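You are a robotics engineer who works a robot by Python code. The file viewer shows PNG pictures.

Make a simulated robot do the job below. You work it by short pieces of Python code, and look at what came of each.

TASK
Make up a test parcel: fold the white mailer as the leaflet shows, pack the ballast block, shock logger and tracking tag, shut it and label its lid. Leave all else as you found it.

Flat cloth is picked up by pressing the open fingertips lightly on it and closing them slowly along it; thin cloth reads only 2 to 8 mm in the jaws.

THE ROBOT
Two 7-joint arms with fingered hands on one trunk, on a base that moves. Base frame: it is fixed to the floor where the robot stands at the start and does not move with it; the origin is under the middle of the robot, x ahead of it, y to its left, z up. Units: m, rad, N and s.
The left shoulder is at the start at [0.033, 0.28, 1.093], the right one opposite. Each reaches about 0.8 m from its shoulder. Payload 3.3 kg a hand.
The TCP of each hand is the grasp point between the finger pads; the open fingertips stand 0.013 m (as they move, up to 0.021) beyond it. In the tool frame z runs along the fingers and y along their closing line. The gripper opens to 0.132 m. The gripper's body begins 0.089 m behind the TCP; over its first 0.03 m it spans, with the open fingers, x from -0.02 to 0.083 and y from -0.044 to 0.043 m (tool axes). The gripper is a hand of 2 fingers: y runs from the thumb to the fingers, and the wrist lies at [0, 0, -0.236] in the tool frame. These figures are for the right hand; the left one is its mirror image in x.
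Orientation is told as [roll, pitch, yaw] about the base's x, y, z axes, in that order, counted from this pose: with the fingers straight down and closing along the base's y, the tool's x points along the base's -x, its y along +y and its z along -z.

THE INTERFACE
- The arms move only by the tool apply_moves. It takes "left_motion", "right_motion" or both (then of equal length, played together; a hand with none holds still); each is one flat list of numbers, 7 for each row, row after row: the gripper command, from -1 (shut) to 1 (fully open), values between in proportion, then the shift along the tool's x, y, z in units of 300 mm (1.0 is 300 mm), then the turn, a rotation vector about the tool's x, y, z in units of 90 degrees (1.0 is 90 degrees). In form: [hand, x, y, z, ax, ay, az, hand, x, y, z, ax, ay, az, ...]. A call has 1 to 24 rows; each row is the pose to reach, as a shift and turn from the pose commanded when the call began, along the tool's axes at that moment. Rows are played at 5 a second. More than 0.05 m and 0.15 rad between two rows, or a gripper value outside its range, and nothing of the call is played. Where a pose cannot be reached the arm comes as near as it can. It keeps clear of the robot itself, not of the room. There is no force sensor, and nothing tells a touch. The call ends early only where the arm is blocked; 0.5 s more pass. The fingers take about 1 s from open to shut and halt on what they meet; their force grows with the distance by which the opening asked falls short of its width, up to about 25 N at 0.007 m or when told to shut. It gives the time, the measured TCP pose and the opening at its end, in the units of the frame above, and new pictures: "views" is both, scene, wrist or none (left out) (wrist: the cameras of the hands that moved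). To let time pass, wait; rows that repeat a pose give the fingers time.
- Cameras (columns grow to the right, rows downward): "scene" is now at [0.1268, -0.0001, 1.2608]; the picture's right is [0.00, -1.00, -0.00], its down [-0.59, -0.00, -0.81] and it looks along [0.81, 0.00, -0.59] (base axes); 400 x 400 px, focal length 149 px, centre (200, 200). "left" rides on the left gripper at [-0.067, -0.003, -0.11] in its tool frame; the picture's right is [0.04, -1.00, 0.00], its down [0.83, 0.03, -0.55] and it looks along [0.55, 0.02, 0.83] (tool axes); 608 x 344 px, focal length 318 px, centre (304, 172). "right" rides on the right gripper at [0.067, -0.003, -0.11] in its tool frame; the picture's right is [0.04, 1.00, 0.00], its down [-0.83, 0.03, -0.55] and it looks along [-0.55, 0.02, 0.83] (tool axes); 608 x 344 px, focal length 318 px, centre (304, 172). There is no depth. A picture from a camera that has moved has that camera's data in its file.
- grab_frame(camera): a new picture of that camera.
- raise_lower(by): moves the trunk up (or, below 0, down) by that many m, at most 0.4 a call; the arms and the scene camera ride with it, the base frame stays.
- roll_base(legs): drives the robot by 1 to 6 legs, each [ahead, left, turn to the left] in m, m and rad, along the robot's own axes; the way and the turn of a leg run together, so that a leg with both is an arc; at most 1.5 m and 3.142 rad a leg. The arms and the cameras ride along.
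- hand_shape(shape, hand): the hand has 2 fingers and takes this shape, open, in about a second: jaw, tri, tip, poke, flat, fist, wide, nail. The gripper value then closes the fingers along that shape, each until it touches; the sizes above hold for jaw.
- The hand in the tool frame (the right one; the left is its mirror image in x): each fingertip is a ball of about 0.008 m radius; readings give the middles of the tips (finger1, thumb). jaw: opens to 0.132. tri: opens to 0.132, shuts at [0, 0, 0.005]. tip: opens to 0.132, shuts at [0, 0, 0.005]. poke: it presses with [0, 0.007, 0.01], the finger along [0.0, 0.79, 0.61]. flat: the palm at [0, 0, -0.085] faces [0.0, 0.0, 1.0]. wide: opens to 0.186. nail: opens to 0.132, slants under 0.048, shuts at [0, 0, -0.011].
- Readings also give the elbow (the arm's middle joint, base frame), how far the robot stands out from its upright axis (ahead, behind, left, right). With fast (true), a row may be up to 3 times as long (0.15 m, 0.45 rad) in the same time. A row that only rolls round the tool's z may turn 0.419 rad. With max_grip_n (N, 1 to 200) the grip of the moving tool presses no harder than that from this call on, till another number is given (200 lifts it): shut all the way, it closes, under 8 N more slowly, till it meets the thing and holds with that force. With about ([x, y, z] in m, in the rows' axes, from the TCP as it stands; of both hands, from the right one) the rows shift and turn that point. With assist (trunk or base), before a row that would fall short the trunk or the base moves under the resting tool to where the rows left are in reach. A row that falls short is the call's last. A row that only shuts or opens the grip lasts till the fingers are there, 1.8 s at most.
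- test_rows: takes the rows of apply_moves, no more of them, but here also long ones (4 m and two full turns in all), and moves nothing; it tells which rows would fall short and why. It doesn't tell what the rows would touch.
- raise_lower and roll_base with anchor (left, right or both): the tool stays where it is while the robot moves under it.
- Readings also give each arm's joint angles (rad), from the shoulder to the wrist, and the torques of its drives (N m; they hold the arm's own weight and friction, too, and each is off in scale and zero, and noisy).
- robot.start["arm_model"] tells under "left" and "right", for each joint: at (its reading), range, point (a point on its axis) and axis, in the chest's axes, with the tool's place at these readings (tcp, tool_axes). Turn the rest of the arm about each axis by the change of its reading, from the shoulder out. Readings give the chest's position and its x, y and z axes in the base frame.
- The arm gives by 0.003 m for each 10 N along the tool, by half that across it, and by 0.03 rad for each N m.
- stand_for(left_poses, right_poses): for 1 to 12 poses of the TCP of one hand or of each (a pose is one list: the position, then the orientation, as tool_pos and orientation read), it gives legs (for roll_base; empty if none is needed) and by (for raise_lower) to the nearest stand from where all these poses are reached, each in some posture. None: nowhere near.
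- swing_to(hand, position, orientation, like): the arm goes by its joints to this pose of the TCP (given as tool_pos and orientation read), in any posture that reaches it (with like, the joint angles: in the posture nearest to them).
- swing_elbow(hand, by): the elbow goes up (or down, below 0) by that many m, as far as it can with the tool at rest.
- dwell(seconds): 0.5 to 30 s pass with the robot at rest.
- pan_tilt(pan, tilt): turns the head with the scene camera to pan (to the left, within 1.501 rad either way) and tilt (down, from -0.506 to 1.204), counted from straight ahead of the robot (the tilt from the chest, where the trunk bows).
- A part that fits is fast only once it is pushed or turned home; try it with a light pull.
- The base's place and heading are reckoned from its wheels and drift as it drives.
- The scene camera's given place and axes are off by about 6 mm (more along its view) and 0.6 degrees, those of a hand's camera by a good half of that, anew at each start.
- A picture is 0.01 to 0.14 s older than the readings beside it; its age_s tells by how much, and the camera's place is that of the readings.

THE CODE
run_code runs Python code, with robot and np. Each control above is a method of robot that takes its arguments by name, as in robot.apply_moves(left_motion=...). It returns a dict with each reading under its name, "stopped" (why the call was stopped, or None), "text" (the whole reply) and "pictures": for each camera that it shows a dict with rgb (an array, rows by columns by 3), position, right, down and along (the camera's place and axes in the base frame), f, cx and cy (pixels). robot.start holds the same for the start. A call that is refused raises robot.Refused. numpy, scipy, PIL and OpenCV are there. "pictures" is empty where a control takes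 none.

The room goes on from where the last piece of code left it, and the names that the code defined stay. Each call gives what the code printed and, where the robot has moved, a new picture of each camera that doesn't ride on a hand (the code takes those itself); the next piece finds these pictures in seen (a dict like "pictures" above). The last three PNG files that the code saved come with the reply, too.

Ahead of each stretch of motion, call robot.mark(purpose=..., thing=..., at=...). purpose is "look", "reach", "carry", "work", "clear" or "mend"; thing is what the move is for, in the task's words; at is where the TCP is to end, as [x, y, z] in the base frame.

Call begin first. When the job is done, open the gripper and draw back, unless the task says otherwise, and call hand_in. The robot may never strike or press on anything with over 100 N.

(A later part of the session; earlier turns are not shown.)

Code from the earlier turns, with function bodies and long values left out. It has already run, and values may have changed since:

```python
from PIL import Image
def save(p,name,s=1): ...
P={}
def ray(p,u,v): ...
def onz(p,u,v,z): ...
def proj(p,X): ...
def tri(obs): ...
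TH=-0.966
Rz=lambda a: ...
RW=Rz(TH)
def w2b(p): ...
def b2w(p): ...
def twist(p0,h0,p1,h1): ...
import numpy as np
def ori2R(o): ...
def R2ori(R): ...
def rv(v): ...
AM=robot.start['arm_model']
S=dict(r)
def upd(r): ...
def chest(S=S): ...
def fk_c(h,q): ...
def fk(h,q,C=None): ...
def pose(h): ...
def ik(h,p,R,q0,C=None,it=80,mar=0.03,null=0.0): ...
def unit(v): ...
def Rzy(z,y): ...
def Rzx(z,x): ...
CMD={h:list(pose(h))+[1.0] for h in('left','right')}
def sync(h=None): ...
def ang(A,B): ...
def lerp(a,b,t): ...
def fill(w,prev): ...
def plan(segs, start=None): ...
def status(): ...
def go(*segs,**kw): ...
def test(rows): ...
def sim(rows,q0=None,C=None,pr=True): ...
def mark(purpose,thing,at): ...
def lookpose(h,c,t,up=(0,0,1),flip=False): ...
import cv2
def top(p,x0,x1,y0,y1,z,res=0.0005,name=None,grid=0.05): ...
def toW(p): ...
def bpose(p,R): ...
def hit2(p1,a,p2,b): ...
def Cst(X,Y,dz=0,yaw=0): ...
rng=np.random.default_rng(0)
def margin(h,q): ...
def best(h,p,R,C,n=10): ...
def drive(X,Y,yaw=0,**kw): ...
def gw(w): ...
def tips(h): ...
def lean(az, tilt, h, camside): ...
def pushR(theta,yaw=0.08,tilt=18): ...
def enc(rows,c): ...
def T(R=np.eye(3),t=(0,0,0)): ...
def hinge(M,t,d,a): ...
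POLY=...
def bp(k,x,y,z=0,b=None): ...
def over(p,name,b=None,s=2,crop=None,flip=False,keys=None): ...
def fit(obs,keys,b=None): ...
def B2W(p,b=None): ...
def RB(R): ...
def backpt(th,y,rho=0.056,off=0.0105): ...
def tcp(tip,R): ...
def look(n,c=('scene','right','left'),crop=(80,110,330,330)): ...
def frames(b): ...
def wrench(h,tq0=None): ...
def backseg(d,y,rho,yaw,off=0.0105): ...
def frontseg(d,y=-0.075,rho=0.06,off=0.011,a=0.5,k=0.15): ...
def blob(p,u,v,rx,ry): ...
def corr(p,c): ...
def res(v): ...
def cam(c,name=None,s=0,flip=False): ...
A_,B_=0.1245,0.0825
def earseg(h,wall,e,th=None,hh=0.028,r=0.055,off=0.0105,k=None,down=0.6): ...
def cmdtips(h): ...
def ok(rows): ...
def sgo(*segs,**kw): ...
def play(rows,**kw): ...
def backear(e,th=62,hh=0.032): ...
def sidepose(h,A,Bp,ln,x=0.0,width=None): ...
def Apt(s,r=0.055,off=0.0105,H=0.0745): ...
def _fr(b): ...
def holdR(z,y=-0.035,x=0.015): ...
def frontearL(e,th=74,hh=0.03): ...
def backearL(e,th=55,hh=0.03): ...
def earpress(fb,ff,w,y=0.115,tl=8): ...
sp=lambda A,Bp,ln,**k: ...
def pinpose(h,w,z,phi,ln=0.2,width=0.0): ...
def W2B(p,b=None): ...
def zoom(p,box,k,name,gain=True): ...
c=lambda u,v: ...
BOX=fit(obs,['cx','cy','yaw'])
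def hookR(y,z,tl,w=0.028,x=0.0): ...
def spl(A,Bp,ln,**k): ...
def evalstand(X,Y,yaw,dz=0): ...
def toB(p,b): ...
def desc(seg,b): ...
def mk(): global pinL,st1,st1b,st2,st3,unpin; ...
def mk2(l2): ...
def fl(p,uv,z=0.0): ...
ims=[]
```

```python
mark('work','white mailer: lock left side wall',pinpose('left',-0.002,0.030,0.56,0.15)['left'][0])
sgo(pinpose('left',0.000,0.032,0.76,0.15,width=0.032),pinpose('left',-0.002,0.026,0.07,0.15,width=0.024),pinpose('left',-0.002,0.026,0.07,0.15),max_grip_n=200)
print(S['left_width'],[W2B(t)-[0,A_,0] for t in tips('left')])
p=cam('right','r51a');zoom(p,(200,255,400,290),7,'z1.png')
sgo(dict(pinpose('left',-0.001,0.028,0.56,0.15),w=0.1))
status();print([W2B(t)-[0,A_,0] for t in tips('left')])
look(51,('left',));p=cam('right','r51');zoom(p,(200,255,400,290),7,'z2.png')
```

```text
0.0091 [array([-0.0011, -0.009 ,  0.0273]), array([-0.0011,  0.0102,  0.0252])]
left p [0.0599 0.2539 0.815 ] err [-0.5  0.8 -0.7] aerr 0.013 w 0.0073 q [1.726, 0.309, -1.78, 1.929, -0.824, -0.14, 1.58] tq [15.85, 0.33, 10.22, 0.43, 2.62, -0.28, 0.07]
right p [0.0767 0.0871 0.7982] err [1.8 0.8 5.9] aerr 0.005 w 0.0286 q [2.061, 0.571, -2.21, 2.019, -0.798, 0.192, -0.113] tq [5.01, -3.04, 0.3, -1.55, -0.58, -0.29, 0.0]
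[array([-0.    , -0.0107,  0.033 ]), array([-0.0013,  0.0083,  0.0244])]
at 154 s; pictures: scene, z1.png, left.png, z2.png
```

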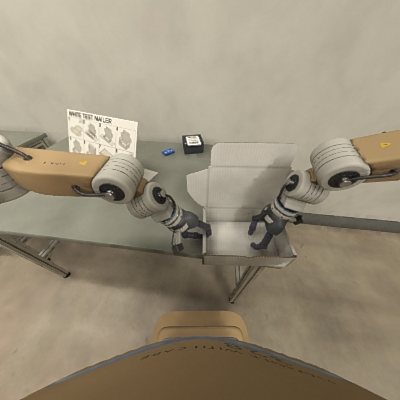

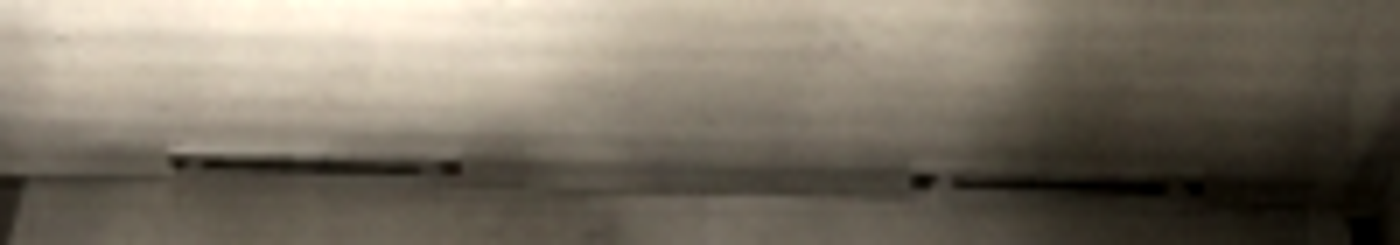

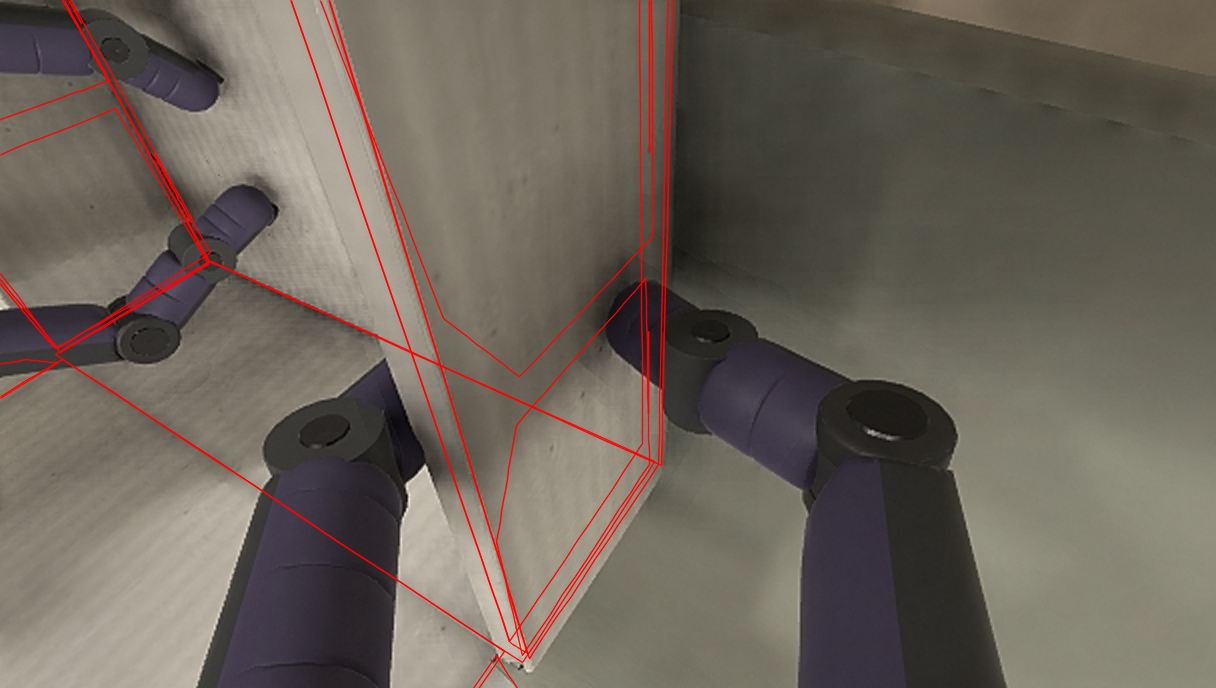

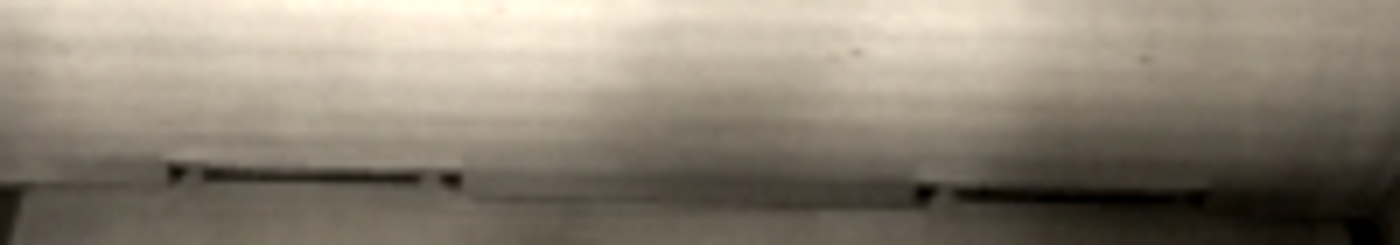

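```python
sgo(dict(pinpose('left',-0.001,0.027,0.07,0.15),w=0.13),dict(pinpose('left',-0.001,0.022,0.05,0.15),n=2))
status();print([W2B(t)-[0,A_,0] for t in tips('left')])
look(52,('scene','left'));p=cam('right','r52');zoom(p,(200,255,400,290),7,'z2.png')
```

```text
left p [0.0599 0.2483 0.8145] err [-0.7 -2.5  4.1] aerr 0.004 w 0.0078 q [1.936, -0.201, -1.857, 1.541, -1.203, 0.147, 1.723] tq [10.34, 1.13, 5.04, -0.27, 0.54, 0.06, 0.03]
right p [0.0772 0.0867 0.7982] err [2.3 0.3 5.9] aerr 0.006 w 0.0271 q [2.059, 0.569, -2.21, 2.016, -0.796, 0.188, -0.115] tq [4.99, -3.0, -0.05, -0.94, -0.69, -0.04, 0.03]
[array([-0.0013, -0.0116,  0.0284]), array([-0.0015,  0.0077,  0.0271])]
at 156 s; pictures: scene, scene.png, left.png, z2.png
```

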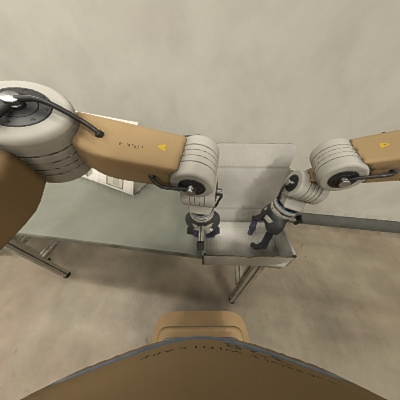

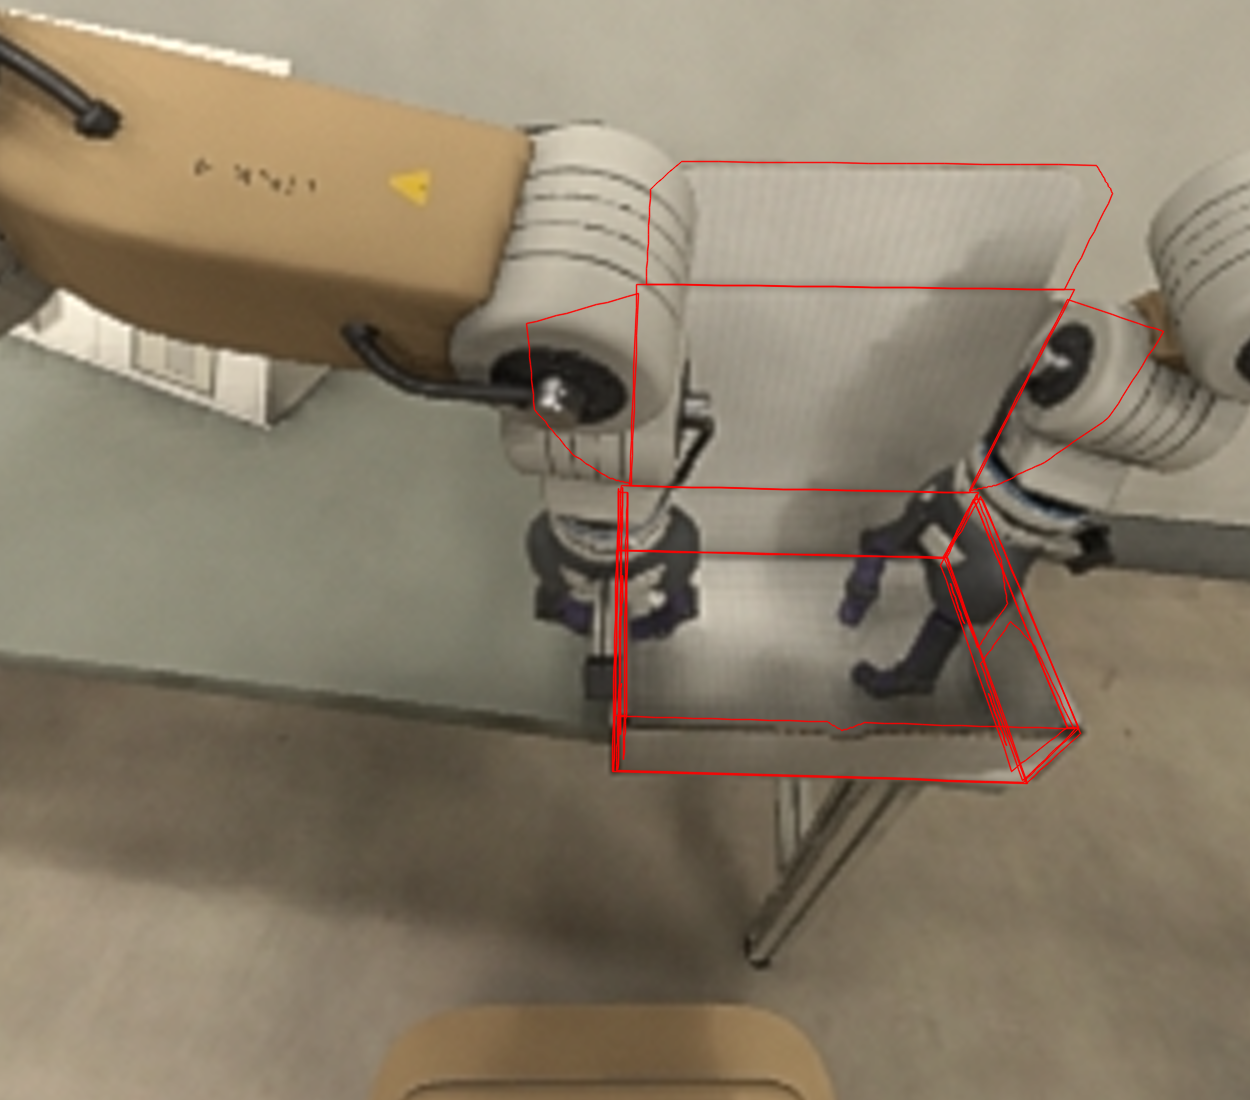

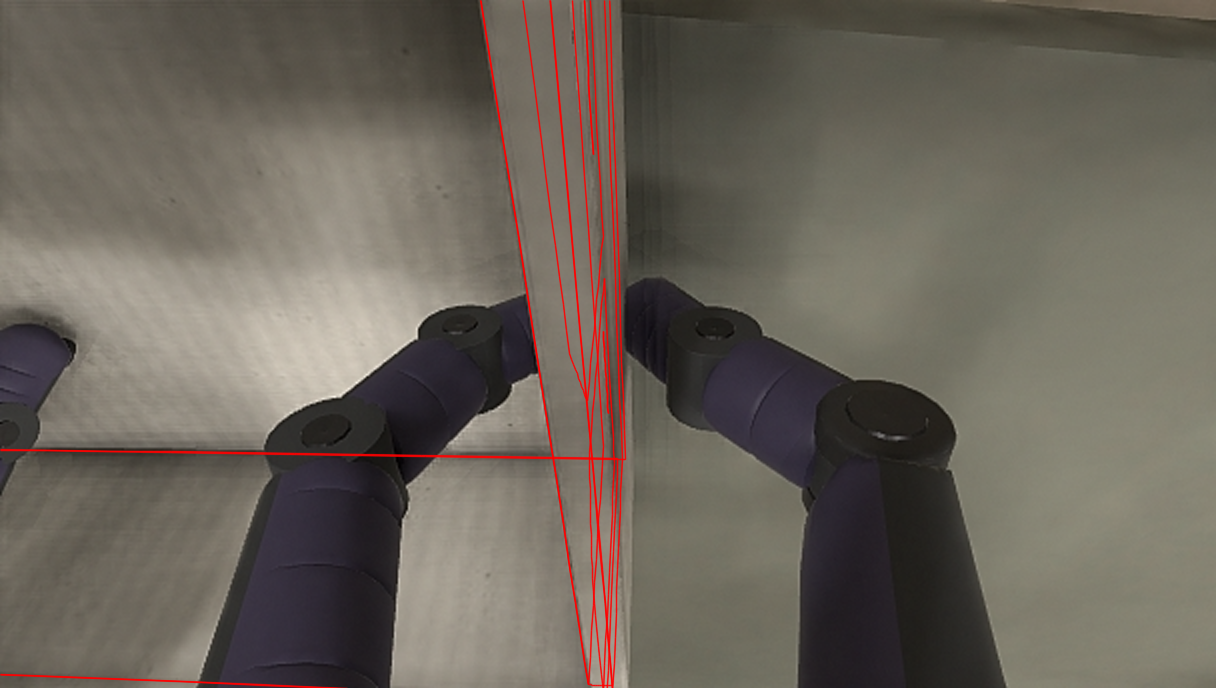

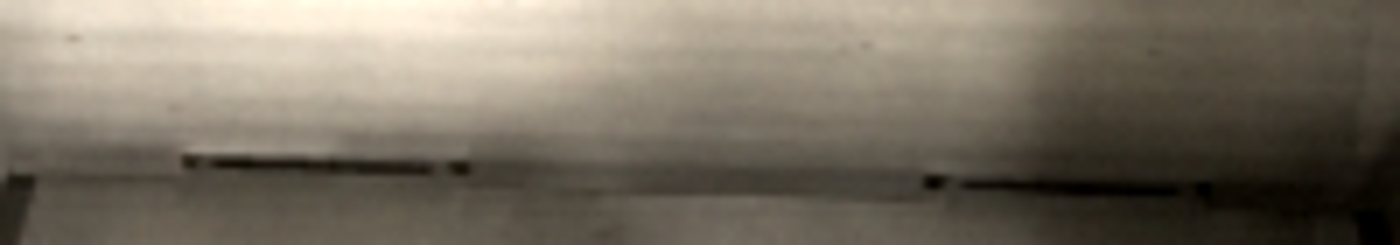

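```python
ims=[]
for k in['s3','s4','s9','s17']:
    p=P[k];print(k,p['position'])
    row=[]
    for c_ in[(0.609,0.060,0.79),(0.625,0.532,0.789),(0.644,0.870,0.793),(0.666,0.383,0.853)]:
        row.append(top(p,c_[0]-0.1,c_[0]+0.1,c_[1]-0.1,c_[1]+0.1,c_[2],res=0.0007)[:285,:285])
    ims.append(np.hstack(row))
Image.fromarray(np.vstack(ims)).save('z1.png')
Image.fromarray(P['s4']['rgb']).resize((1200,1200),Image.BICUBIC).save('z2.png')
```

```text
s3 [-0.1431  0.5666  1.2456]
s4 [0.4559 0.8565 1.2455]
s9 [-0.1794  0.1124  1.2443]
s17 [-0.1813  0.1111  1.2446]
at 156 s; pictures: z1.png, z2.png
```

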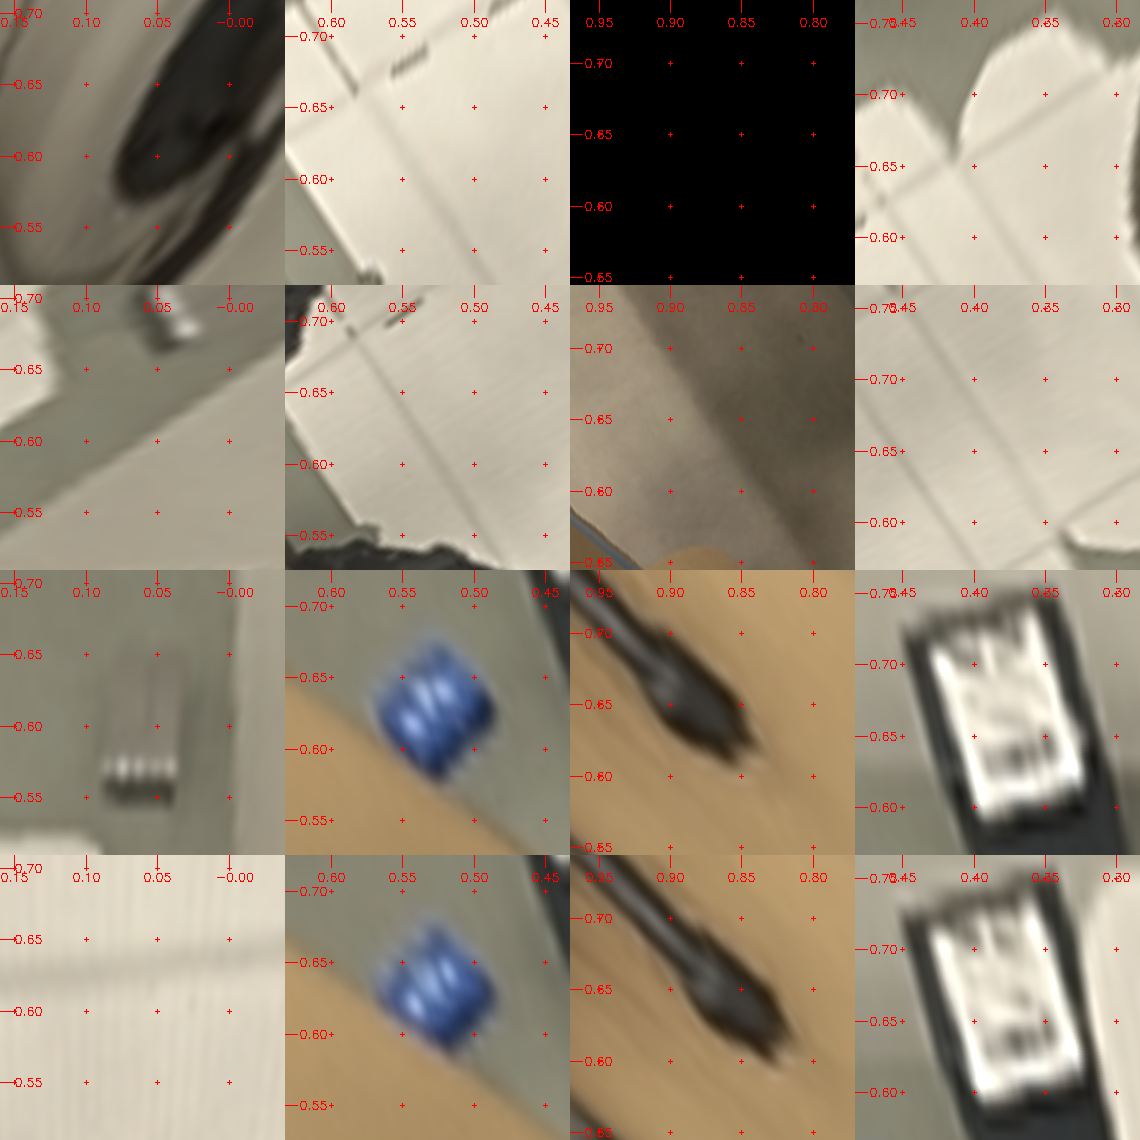

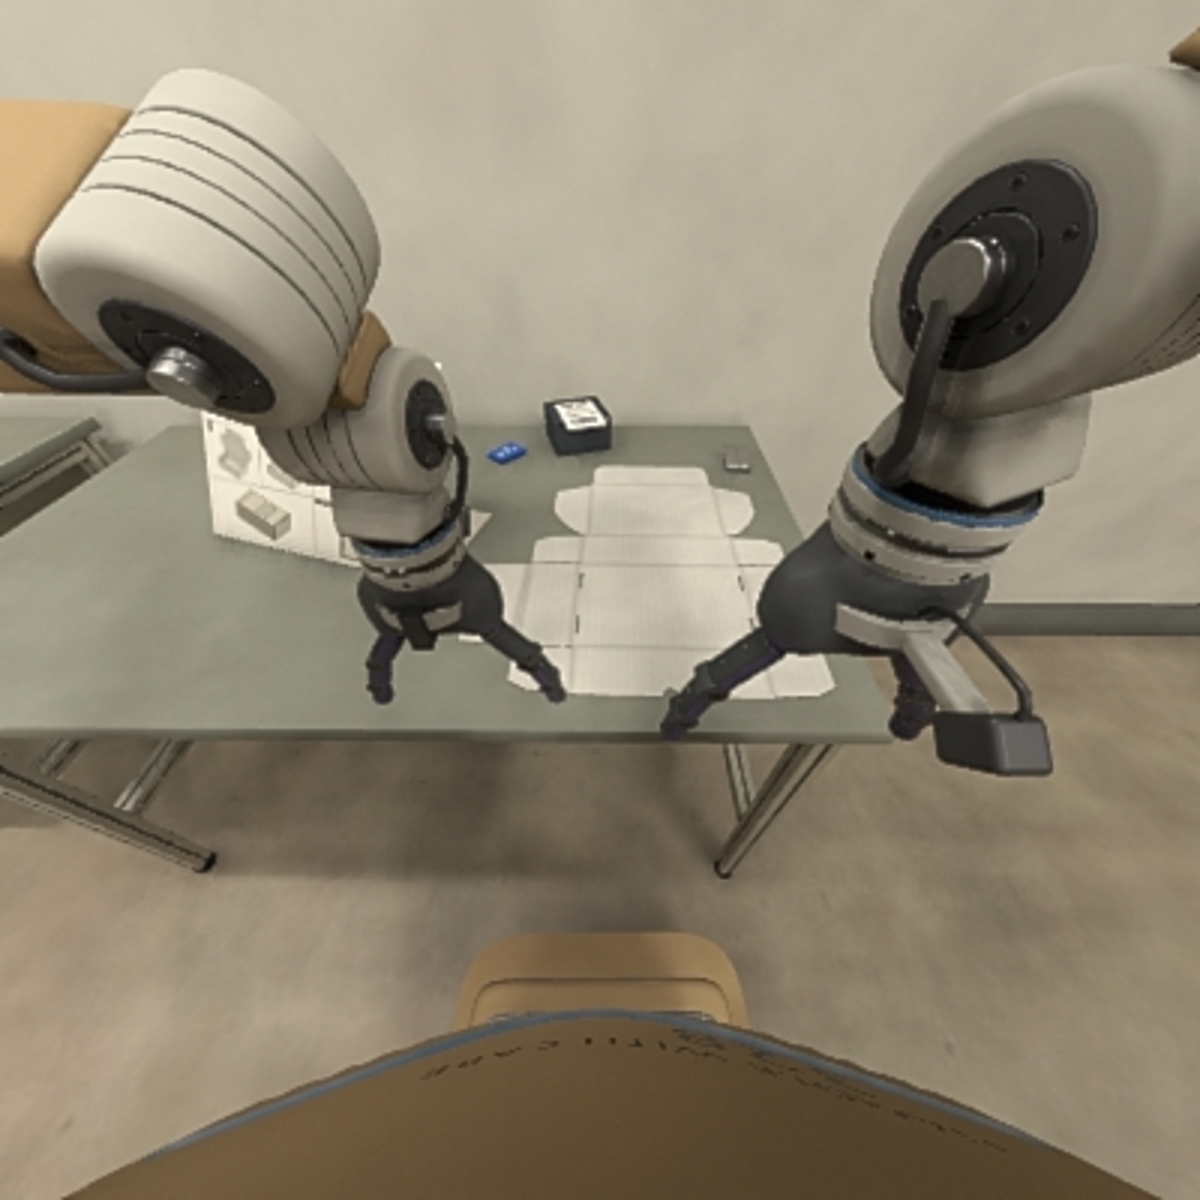

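```python
s=P['s45']
br=onz(s,(268+400)/5,(425+550)/5,0.7805);print('br',br)
bl=onz(s,71.5,173.5,0.7805);print('bl',bl)
e=unit(bl-br)
def onplane(p,u,v,p0,n):
    o,d=ray(p,u,v);return o+d*((p0-o)@n)/(d@n)
tr_=onplane(s,(291+400)/5,(60+550)/5,br,e);tl_=onplane(s,67.5,108.5,bl,e);print(tr_,tl_)
ft=onz(s,(390+400)/5,(313+550)/5,0.7805);print('foot',ft)
def stand(lp=None,rp=None):
    r=robot.stand_for(**({'left_poses':[bpose(*x) for x in lp]} if lp else {}),**({'right_poses':[bpose(*x) for x in rp]} if rp else {}))
    x,y,h=S['robot x, y, heading'];p=np.array([x,y])
    if r.get('legs') is None: print(r['text']);return
    for a,b,t in r['legs']:
        V=np.eye(2) if abs(t)<1e-6 else np.array([[np.sin(t),-(1-np.cos(t))],[1-np.cos(t),np.sin(t)]])/t
        p=p+Rz(h)[:2,:2]@V@[a,b];h+=t
    print('stand',b2w([*p,0])[:2],round(h-TH,2),'by',r['by'],r['legs'])
Rv=lean(0,0,'left','under')
for pt in[(0.625,0.532,0.79),(0.644,0.87,0.79),(0.609,0.06,0.79),(0.5,0.6,0.79),(0.55,0.6,0.79),(0.7,0.6,0.79)]:
    print(pt,end=' ');stand(lp=[(np.array(pt),Rv)])
print(S['stands out'],AM['left']['point'],AM['left']['tcp'])
```

```text
br [0.2494 0.5859 0.7805]
bl [0.3692 0.98   0.7805]
[0.3938 0.542  1.0411] [0.5179 0.9348 1.0447]
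foot [0.4263 0.5285 0.7805]
(0.625, 0.532, 0.79) stand [-0.1093  0.3961] -0.92 by -0.1 [[0.225, 0.15, 0.0], [0.0, 0.0, -1.047]]
(0.644, 0.87, 0.79) stand [-0.091   0.8519] -1.45 by -0.1 [[0.3, 0.6, 0.0], [0.0, 0.0, -1.571]]
(0.609, 0.06, 0.79) stand [ 0.2075 -0.32  ] 0.12 by 0.0 [[0.45, -0.6, 0.0]]
(0.5, 0.6, 0.79) stand [-0.1837  0.3868] -0.92 by 0.0 [[0.15, 0.15, 0.0], [0.0, 0.0, -1.047]]
(0.55, 0.6, 0.79) stand [-0.1186  0.4705] -0.92 by 0.0 [[0.225, 0.225, 0.0], [0.0, 0.0, -1.047]]
(0.7, 0.6, 0.79) legs: None
by: None
[0.434, 0.309, 0.341, 0.49] [[0.016, 0.2143, 0.0007], [0.016, 0.2803, 0.0007], [0.0889, 0.2994, 0.0449], [0.2648, 0.3163, 0.1503], [0.2671, 0.1164, 0.1432], [0.3022, 0.1113, 0.082], [0.306, 0.1113, 0.0271]] [0.3186, 0.1114, -0.1538]
at 156 s; pictures: scene
```

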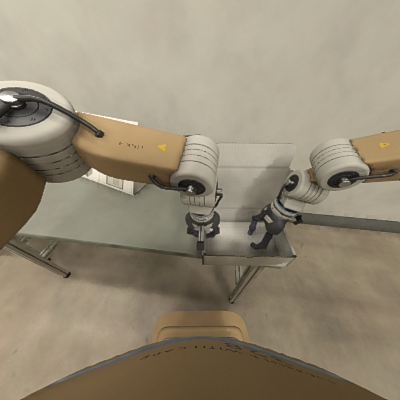

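```python
ims=[];names=[]
for k,p in P.items():
    a=p['rgb'].astype(int)
    m=(a[...,0]>150)&(a[...,0]-a[...,1]>70)&(a[...,0]-a[...,2]>90)
    for fr,X in(('W',np.array([0.644,0.87,0.793])),('b',w2b([0.644,0.87,0.793]))):
        if (X-p['position'])@p['along']<0.1: continue
        u,v=proj(p,X)
        if 0<u<a.shape[1] and 0<v<a.shape[0]:
            u,v=int(u),int(v);n=m[max(v-6,0):v+7,max(u-6,0):u+7].sum()
            if n>3: print(k,fr,u,v,n,np.round(p['position'],2));names.append((k,fr,u,v))
for k,fr,u,v in names[:8]:
    a=cv2.copyMakeBorder(P[k]['rgb'],30,30,30,30,cv2.BORDER_CONSTANT)[v+10:v+50,u+10:u+50]
    ims.append(cv2.resize(a,(400,400),interpolation=cv2.INTER_CUBIC))
while len(ims)%4: ims.append(ims[0]*0)
Image.fromarray(np.vstack([np.hstack(ims[i:i+4]) for i in range(0,len(ims),4)])).save('z1.png')
```

```text
scene b 150 157 6 [ 0.13 -0.    1.26]
s3 b 15 144 22 [-0.14  0.57  1.25]
at 156 s; pictures: z1.png
```

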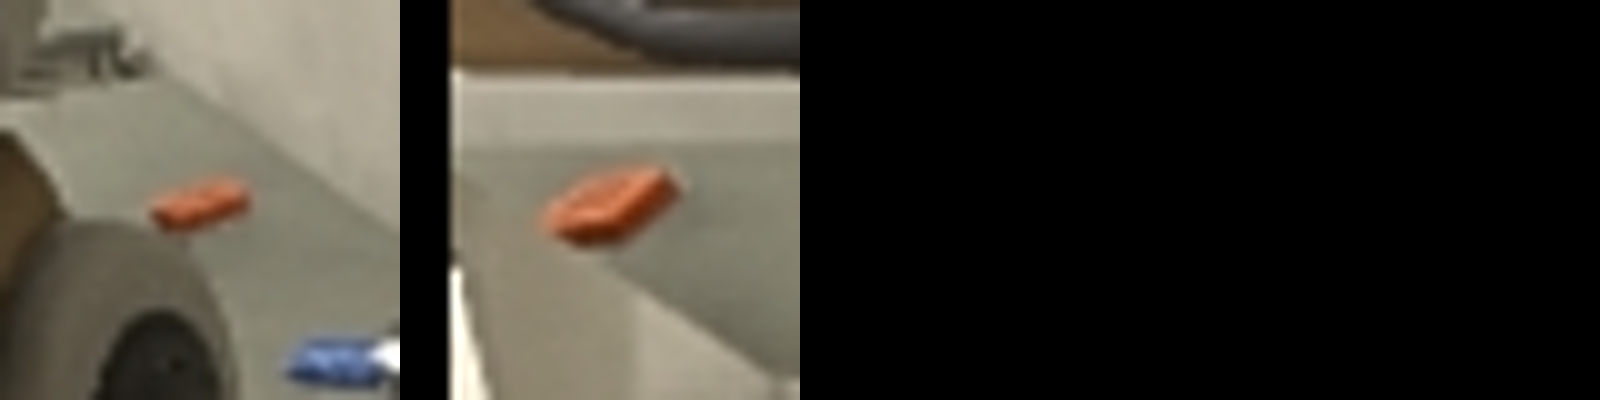

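```python
def toW(p):
    q=dict(p);q['position']=b2w(p['position'])
    for k in('right','down','along'): q[k]=RW.T@np.array(p[k])
    return q
ims=[top(toW(P[k]),0.53,0.76,0.76,0.99,0.797,res=0.0005)[:455,:455] for k in('scene','s3')]
print(toW(P['scene'])['position'],toW(P['s3'])['position'])
Image.fromarray(np.hstack(ims)).save('z1.png')
Image.fromarray(P['s3']['rgb']).resize((1200,1200),Image.BICUBIC).save('z2.png')
```

```text
[ 0.2825 -0.418   1.2608] [-0.3371 -0.3178  1.2456]
at 156 s; pictures: z1.png, z2.png
```

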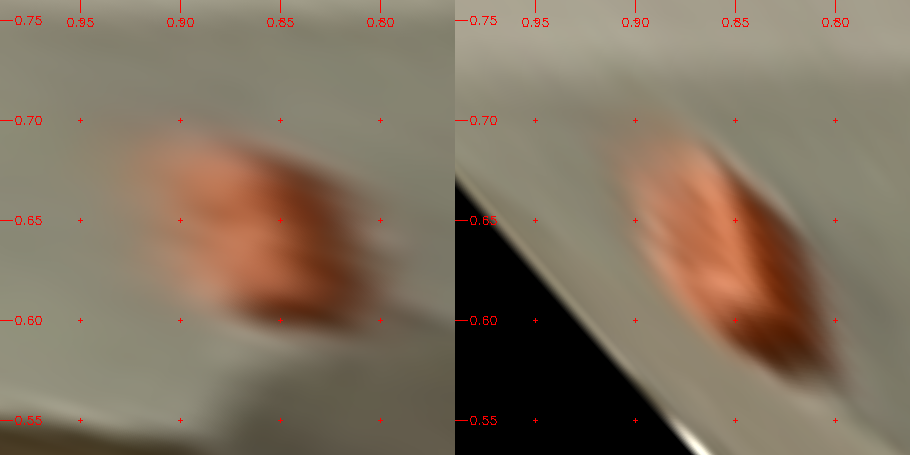

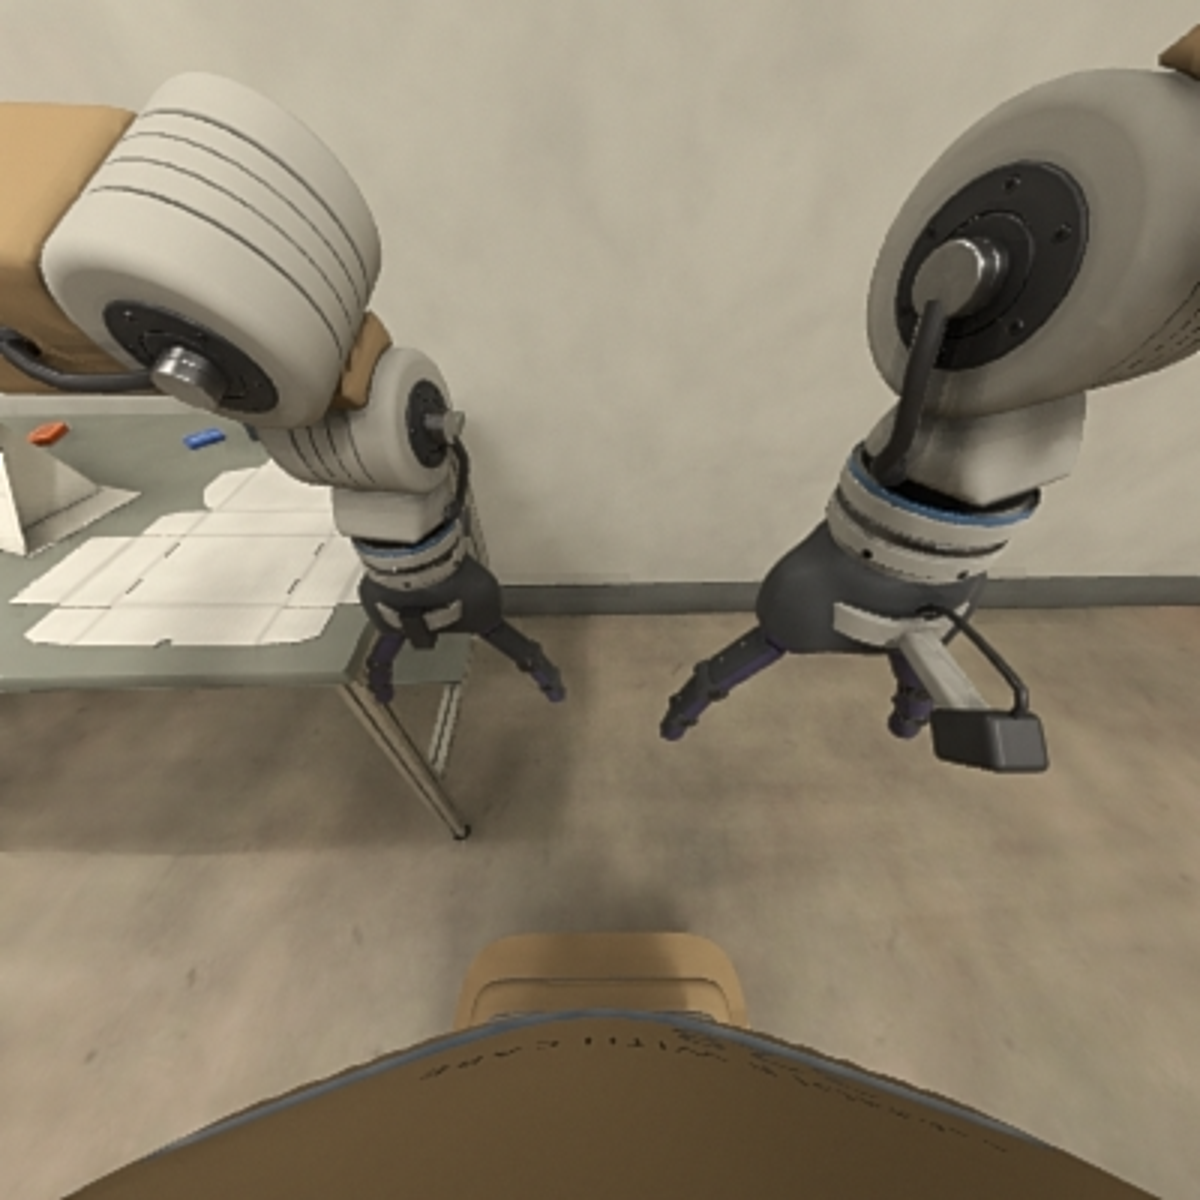

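```python
from scipy.spatial import cKDTree
def quad(a,b,c_,d,st=0.01):
    a,b,c_,d=map(np.array,(a,b,c_,d))
    n=int(max(np.linalg.norm(b-a),np.linalg.norm(c_-d))/st)+2;m=int(max(np.linalg.norm(d-a),np.linalg.norm(c_-b))/st)+2
    u,v=np.meshgrid(np.linspace(0,1,n),np.linspace(0,1,m));u=u.reshape(-1,1);v=v.reshape(-1,1)
    return a*(1-u)*(1-v)+b*u*(1-v)+c_*u*v+d*(1-u)*v
from matplotlib.path import Path as _MP
```

```text
Traceback (most recent call last):
  File "code95", line 7, in <module>
    from matplotlib.path import Path as _MP
ModuleNotFoundError: No module named 'matplotlib'
at 156 s; pictures: none, as the robot has not moved
```

```python
def boxcloud(b,keys=None):
    F=frames(b);out=[]
    for k,pl in POLY.items():
        if keys and k not in keys: continue
        a=np.array(pl,np.float32);lo=a.min(0);hi=a.max(0)
        for x in np.linspace(lo[0],hi[0],int((hi[0]-lo[0])/0.008)+2):
            for y in np.linspace(lo[1],hi[1],int((hi[1]-lo[1])/0.008)+2):
                if cv2.pointPolygonTest(a,(float(x),float(y)),True)>-0.001: out.append((F[k]@[x,y,0,1])[:3])
    return np.array(out)
LEAF=np.vstack([quad((0.249,0.586,0.7805),(0.369,0.99,0.7805),(0.518,0.945,1.045),(0.394,0.542,1.041)),quad((0.426,0.529,0.7805),(0.546,0.933,0.7805),(0.518,0.945,1.045),(0.394,0.542,1.041))])
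def blk(c_,sz,yaw):
    R=Rz(yaw);C=lambda i,j,k: np.array(c_)+R@[i*sz[0]/2,j*sz[1]/2,0]+[0,0,k*sz[2]]
    o=[quad(C(-1,-1,1),C(1,-1,1),C(1,1,1),C(-1,1,1))]
    for a,b in[((-1,-1),(1,-1)),((1,-1),(1,1)),((1,1),(-1,1)),((-1,1),(-1,-1))]: o.append(quad(C(*a,0),C(*b,0),C(*b,1),C(*a,1)))
    return np.vstack(o)
DISP=blk((0.68,0.386,0.7805),(0.135,0.115,0.072),0.26)
OB={}
def setob(b):
    OB['box']=cKDTree(boxcloud(b));OB['leaf']=cKDTree(LEAF);OB['disp']=cKDTree(DISP)
def body(h,q,C=None,w=0.06):
    p,R,pts,axs=fk(h,q,C);sg=1 if h=='right' else -1
    L=[];rad=[]
    def seg(a,b,r0,r1=None):
        n=int(np.linalg.norm(b-a)/0.015)+2
        L.extend(np.linspace(a,b,n));rad.extend(np.linspace(r0,r1 or r0,n))
    seg(pts[0],pts[1],0.07);seg(pts[1],pts[2],0.06);seg(pts[2],pts[3],0.06);seg(pts[3],pts[4],0.055);seg(pts[4],pts[5],0.052);seg(pts[5],pts[6],0.048)
    T_=lambda x,y,z:p+R@[sg*x,y,z]
    seg(pts[6],T_(0,0,-0.15),0.042);seg(T_(0,-0.022,-0.11),T_(0,0.022,-0.11),0.028);seg(T_(0.03,0,-0.125),T_(0.07,0,-0.118),0.018,0.022)
    na=len(L)
    for s_ in(-1,1):
        k_=0.036+w*0.25
        seg(T_(0,s_*0.025,-0.095),T_(0,s_*k_,-0.045),0.012);seg(T_(0,s_*k_,-0.045),T_(0,s_*(w/2+0.008),0.005),0.012,0.008)
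    return np.array(L),np.array(rad),na
def clr(h,q,C=None,w=0.06):
    L,rad,na=body(h,q,C,w);o={k:(t.query(L)[0]-rad).min() for k,t in OB.items()}
    o['wall']=(0.78-L[:,0]-rad).min()
    on=(L[:na,0]>-0.03)&(L[:na,1]>-0.05)
    o['table']=(L[:na,2]-rad[:na]-0.7805)[on].min() if on.any() else 1
    return o
fmt=lambda o:' '.join('%s %.3f'%kv for kv in o.items())
NB=dict(BOX);NB.update(cx=0.113,cy=0.142,yaw=0.03);setob(NB)
def sols(h,p,R,C,n=25,w=0.06):
    rg=np.array(AM[h]['range']);out=[]
    for i in range(n):
        q0=np.clip(np.array([1.8,0.2,-1.7,1.5,-0.8,0.2,0])+rng.normal(size=7)*np.array([.6,.5,.7,.5,.7,.6,2]),rg[:,0]+.1,rg[:,1]-.1)
        q,e=ik(h,p,R,q0,C,it=50)
        if e<1e-3: 
            o=clr(h,q,C,w);out.append((min(o.values()),margin(h,q),q,o))
    return sorted(out,key=lambda t:-min(t[0],t[1]*0.3))
for st in[(-0.14,0.36,0,-1.15),(-0.14,0.40,0,-1.15),(-0.14,0.36,0,-0.9)]:
    C=Cst(*st);print(st,'shoulder',fk('left',np.zeros(7),C)[2][1])
    for nm,pt,az,tl,cs in[('bal',(0.61,0.061,0.79),0,0.7,'top'),('bal',(0.61,0.061,0.79),0,0.7,'under'),('bal',(0.61,0.061,0.79),-1.57,0.7,'top'),('tag',(0.625,0.53,0.79),0.7,0.3,'top'),('tag',(0.625,0.53,0.79),-0.87,0.3,'top'),('tag',(0.625,0.53,0.79),0.7,0.3,'under'),('tag',(0.625,0.53,0.79),-0.87,0.3,'under')]:
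        o=sols('left',np.array(pt),lean(az,tl,'left',cs),C,12)
        print('  ',nm,az,tl,cs,len(o),*(('m%.2f'%o[0][1],np.round(o[0][2],2),fmt(o[0][3])) if o else ()))
```

```text
(-0.14, 0.36, 0, -1.15) shoulder [0.1301 0.4427 1.0928]
   bal 0 0.7 top 11 m0.32 [ 1.59  0.49 -1.87  0.58 -1.14 -0.42 -1.89] box 0.034 leaf 0.189 disp 0.195 wall 0.159 table 0.066
   bal 0 0.7 under 10 m0.32 [ 1.57  0.5  -1.81  0.57 -1.15 -0.47  1.21] box 0.035 leaf 0.188 disp 0.195 wall 0.159 table 0.033
   bal -1.57 0.7 top 12 m0.49 [ 1.54  0.9  -1.94  0.52 -0.59  0.73  2.79] box 0.076 leaf 0.122 disp 0.104 wall 0.107 table 0.066
   tag 0.7 0.3 top 8 m0.13 [ 1.53  0.7   1.54  1.26  1.34 -0.14 -0.07] box 0.065 leaf 0.113 disp 0.032 wall 0.109 table 0.087
   tag -0.87 0.3 top 10 m0.56 [ 0.33  2.01 -1.41  1.31 -0.15  0.61 -2.9 ] box 0.101 leaf 0.042 disp 0.070 wall 0.112 table 0.087
   tag 0.7 0.3 under 5 m0.04 [ 1.42  1.73 -1.46  1.22 -1.42 -0.23  1.33] box 0.101 leaf 0.001 disp 0.032 wall 0.120 table 0.080
   tag -0.87 0.3 under 6 m0.10 [2.86 1.11 1.72 1.27 0.58 0.55 0.72] box 0.101 leaf 0.049 disp 0.070 wall 0.113 table 0.080
(-0.14, 0.4, 0, -1.15) shoulder [0.1301 0.4827 1.0928]
   bal 0 0.7 top 4 m0.42 [ 1.3   0.44 -0.79  0.46 -0.6  -1.16 -2.91] box 0.034 leaf 0.158 disp 0.195 wall 0.159 table 0.066
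   bal 0 0.7 under 4 m0.08 [ 1.45  0.32 -1.06  0.11 -0.7  -0.9   0.38] box 0.026 leaf 0.177 disp 0.195 wall 0.159 table 0.033
   bal -1.57 0.7 top 8 m0.17 [ 1.45  0.69 -2.34  0.2   0.    0.97 -2.88] box 0.074 leaf 0.119 disp 0.104 wall 0.108 table 0.066
   tag 0.7 0.3 top 7 m0.34 [ 0.07  1.83 -0.54  1.35 -1.12  0.07 -1.5 ] box 0.131 leaf 0.048 disp 0.032 wall 0.109 table 0.087
   tag -0.87 0.3 top 11 m0.57 [ 0.33  1.99 -1.25  1.37 -0.33  0.53 -2.93] box 0.131 leaf 0.042 disp 0.070 wall 0.112 table 0.087
   tag 0.7 0.3 under 3 m0.38 [-0.45  2.18 -0.74  1.48 -0.41  0.35  2.08] box 0.131 leaf 0.082 disp 0.032 wall 0.120 table 0.080
   tag -0.87 0.3 under 8 m0.54 [ 1.01  1.89 -1.38  1.26 -0.92  0.37 -0.18] box 0.131 leaf 0.020 disp 0.070 wall 0.113 table 0.080
(-0.14, 0.36, 0, -0.9) shoulder [0.1012 0.507  1.0928]
   bal 0 0.7 top 0
   bal 0 0.7 under 0
   bal -1.57 0.7 top 0
   tag 0.7 0.3 top 11 m0.11 [ 2.09  1.16 -2.46  1.07 -1.21  0.08 -1.64] box 0.157 leaf 0.028 disp 0.032 wall 0.109 table 0.087
   tag -0.87 0.3 top 5 m0.59 [-0.51  1.98 -0.31  1.2  -0.41  0.6  -2.95] box 0.157 leaf 0.030 disp 0.070 wall 0.112 table 0.087
   tag 0.7 0.3 under 4 m0.12 [ 1.89  1.21 -2.07  1.   -1.34 -0.08  1.39] box 0.157 leaf 0.013 disp 0.032 wall 0.120 table 0.080
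   tag -0.87 0.3 under 9 m0.03 [ 2.3   1.4  -2.54  1.   -1.07  0.36 -0.31] box 0.157 leaf 0.008 disp 0.070 wall 0.113 table 0.080
at 156 s; pictures: none, as the robot has not moved
```

```python
def basepose():
    x,y,h=S['robot x, y, heading'];p=b2w([x,y,0]);return p[0],p[1],h-TH
def rob2w(st,p,R):
    X,Y,dz,yaw=st;return np.array([X,Y,dz])+Rz(yaw)@p,Rz(yaw)@R
def w2rob(st,p,R):
    X,Y,dz,yaw=st;return Rz(-yaw)@(np.array(p)-[X,Y,dz]),Rz(-yaw)@R
def arc(a,b,n=12):
    v=twist(a[:2],a[3],b[:2],b[3]);out=[]
    for t in np.linspace(0,1,n):
        th=v[2]*t;V=np.eye(2)*t if abs(th)<1e-6 else np.array([[np.sin(th),-(1-np.cos(th))],[1-np.cos(th),np.sin(th)]])/v[2]
        p=np.array(a[:2])+Rz(a[3])[:2,:2]@V@v[:2];out.append((p[0],p[1],a[2]+(b[2]-a[2])*t,a[3]+th))
    return out
def minclr(L):
    return {k:min(o[k] for o in L) for k in L[0]}
def simdrive(h,q,a,b,w=0.06,tag=''):
    L=[clr(h,q,Cst(*s_),w) for s_ in arc(a,b)];print(tag,'drive',fmt(minclr(L)));return L
def simarm(h,q,st,tg,w=0.06,tag='',pr=True):
    # tg: list of (p,R) in W ; straight rows
    C=Cst(*st);p,R=fk(h,q,C)[:2];cur=[p,R,0];L=[];E=[];M=[];N=0
    for p1,R1 in tg:
        n=max(1,int(np.ceil(np.linalg.norm(p1-cur[0])/0.04)),int(np.ceil(ang(R1,cur[1])/0.14)));N+=n
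        for i in range(1,n+1):
            pp,RR,_=lerp(cur,[np.array(p1),R1,0],i/n);q,e=ik(h,pp,RR,q,C);E.append(e);M.append(margin(h,q));L.append(clr(h,q,C,w))
        cur=[np.array(p1),R1,0]
    if pr: print(tag,'rows',N,'err %.3f'%max(E),'mar %.2f'%min(M),fmt(minclr(L)),'q',np.round(q,2),'elb',np.round(fk(h,q,C)[2][3],2))
    return q
X,Y,yw=basepose();NOW=(X,Y,0,yw);print(NOW)
NB.update(cx=0.113,cy=0.127,yaw=0.04);setob(NB)
q0=np.array(S['left_joint angles']);pL,RL=pose('left')
A=np.array
for T1 in[(-0.135,0.34,0,-1.2),(-0.135,0.36,0,-1.3),(-0.135,0.34,0.05,-1.2)]:
  for tl in(0.45,0.6):
    Rg=lean(0,tl,'left','under')
    # travel pose fixed in robot frame
    pT,RT=rob2w(NOW,A([0.45,0.38,0.98]),lean(0.7,0.45,'left','under'))
    q=simarm('left',q0,NOW,[(pL+[0.04,0,0],RL),(pL+[0.04,0.01,0.1],RL),(A([0.07,0.40,0.97]),lean(0.25,0.2,'left','under')),(pT,RT)],tag='out')
    simdrive('left',q,NOW,T1)
    q=simarm('left',q,T1,[(A([0.57,0.061,0.88]),Rg),(A([0.61,0.061,0.792]),Rg)],w=0.08,tag=str((T1,tl)))
```

```text
(np.float64(-0.31381781097406786), np.float64(0.2192209650454177), 0, 0.125)
out rows 16 err 0.000 mar 0.03 box 0.019 leaf 0.208 disp 0.512 wall 0.657 table 0.113 q [ 2.51  0.65 -2.19  1.89 -1.43  0.18  1.76] elb [-0.16  0.68  1.27]
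 drive box 0.057 leaf 0.072 disp 0.257 wall 0.365 table 0.242
((-0.135, 0.34, 0, -1.2), 0.45) rows 9 err 0.000 mar 0.05 box 0.043 leaf 0.202 disp 0.188 wall 0.160 table 0.065 q [ 1.82  0.57 -2.49  0.75 -1.02  0.24  1.5 ] elb [0.36 0.22 1.12]
out rows 16 err 0.000 mar 0.03 box 0.019 leaf 0.208 disp 0.512 wall 0.657 table 0.113 q [ 2.51  0.65 -2.19  1.89 -1.43  0.18  1.76] elb [-0.16  0.68  1.27]
 drive box 0.057 leaf 0.072 disp 0.257 wall 0.365 table 0.242
((-0.135, 0.34, 0, -1.2), 0.6) rows 9 err 0.000 mar 0.04 box 0.048 leaf 0.203 disp 0.189 wall 0.159 table 0.047 q [ 1.85  0.6  -2.49  0.97 -1.02 -0.02  1.65] elb [0.37 0.23 1.13]
out rows 16 err 0.000 mar 0.03 box 0.019 leaf 0.208 disp 0.512 wall 0.657 table 0.113 q [ 2.51  0.65 -2.19  1.89 -1.43  0.18  1.76] elb [-0.16  0.68  1.27]
 drive box 0.031 leaf 0.075 disp 0.267 wall 0.379 table 0.242
((-0.135, 0.36, 0, -1.3), 0.45) rows 10 err 0.000 mar 0.03 box 0.049 leaf 0.202 disp 0.188 wall 0.160 table 0.065 q [ 1.88  0.72 -2.5   0.87 -1.03  0.17  1.53] elb [0.38 0.23 1.13]
out rows 16 err 0.000 mar 0.03 box 0.019 leaf 0.208 disp 0.512 wall 0.657 table 0.113 q [ 2.51  0.65 -2.19  1.89 -1.43  0.18  1.76] elb [-0.16  0.68  1.27]
 drive box 0.031 leaf 0.075 disp 0.267 wall 0.379 table 0.242
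((-0.135, 0.36, 0, -1.3), 0.6) rows 10 err 0.000 mar 0.03 box 0.051 leaf 0.204 disp 0.189 wall 0.159 table 0.047 q [ 1.9   0.73 -2.51  1.05 -1.04 -0.07  1.68] elb [0.38 0.23 1.13]
out rows 16 err 0.000 mar 0.03 box 0.019 leaf 0.208 disp 0.512 wall 0.657 table 0.113 q [ 2.51  0.65 -2.19  1.89 -1.43  0.18  1.76] elb [-0.16  0.68  1.27]
 drive box 0.058 leaf 0.079 disp 0.274 wall 0.365 table 0.253
((-0.135, 0.34, 0.05, -1.2), 0.45) rows 10 err 0.000 mar 0.05 box 0.053 leaf 0.222 disp 0.188 wall 0.160 table 0.065 q [ 1.67  0.54 -2.49  0.65 -0.92  0.25  1.54] elb [0.36 0.22 1.13]
out rows 16 err 0.000 mar 0.03 box 0.019 leaf 0.208 disp 0.512 wall 0.657 table 0.113 q [ 2.51  0.65 -2.19  1.89 -1.43  0.18  1.76] elb [-0.16  0.68  1.27]
 drive box 0.058 leaf 0.079 disp 0.274 wall 0.365 table 0.253
((-0.135, 0.34, 0.05, -1.2), 0.6) rows 10 err 0.000 mar 0.05 box 0.059 leaf 0.222 disp 0.189 wall 0.159 table 0.047 q [ 1.71  0.56 -2.49  0.87 -0.93 -0.02  1.67] elb [0.36 0.22 1.14]
at 156 s; pictures: none, as the robot has not moved
```

```python
pl_,Rl_,gl_=CMD['left']
pm=W2B(pose('left')[0]);Rm=Rz(-BOX['yaw'])@Rl_
pN=B2W(pm,NB);RN=Rz(NB['yaw'])@Rm
rU=hookR(-0.06,0.11,15)['right']
pPark,_=rob2w(NOW,A([0.33,-0.28,0.97]),np.eye(3))
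mark('clear','white mailer',rU[0])
sgo(dict(right=rU,left=(pose('left')[0],Rl_,gl_)))
mark('carry','white mailer: set wholly on the table',pN)
sgo(dict(left=(pN+[0,0,0.0005],RN,gl_),right=(pPark,rU[1],rU[2]),v=0.03,n=4))
mark('clear','white mailer',pN+[0,0,0.09])
sgo(dict(left=(pN+[0,0,0.0005],RN,gw(0.045))),dict(left=(pN+[-0.005,0.003,0.095],RN,gw(0.06))))
BOX.update(NB);status();look(53,('scene','left'))
```

```text
left p [0.0994 0.2508 0.9095] err [-2.1 -0.4  0. ] aerr 0.007 w 0.0596 q [2.178, -0.227, -1.869, 1.312, -1.227, 0.469, 1.503] tq [11.92, 4.17, 4.32, -2.09, -0.14, -0.09, 0.0]
right p [ 0.0479 -0.0161  0.9702] err [-0.7  1.4  0.2] aerr 0.003 w 0.0284 q [2.604, 0.909, -2.129, 2.11, -1.213, 0.698, -0.295] tq [6.26, -6.1, 3.85, -3.84, 0.35, -0.05, 0.01]
at 161 s; pictures: scene, scene.png, left.png
```

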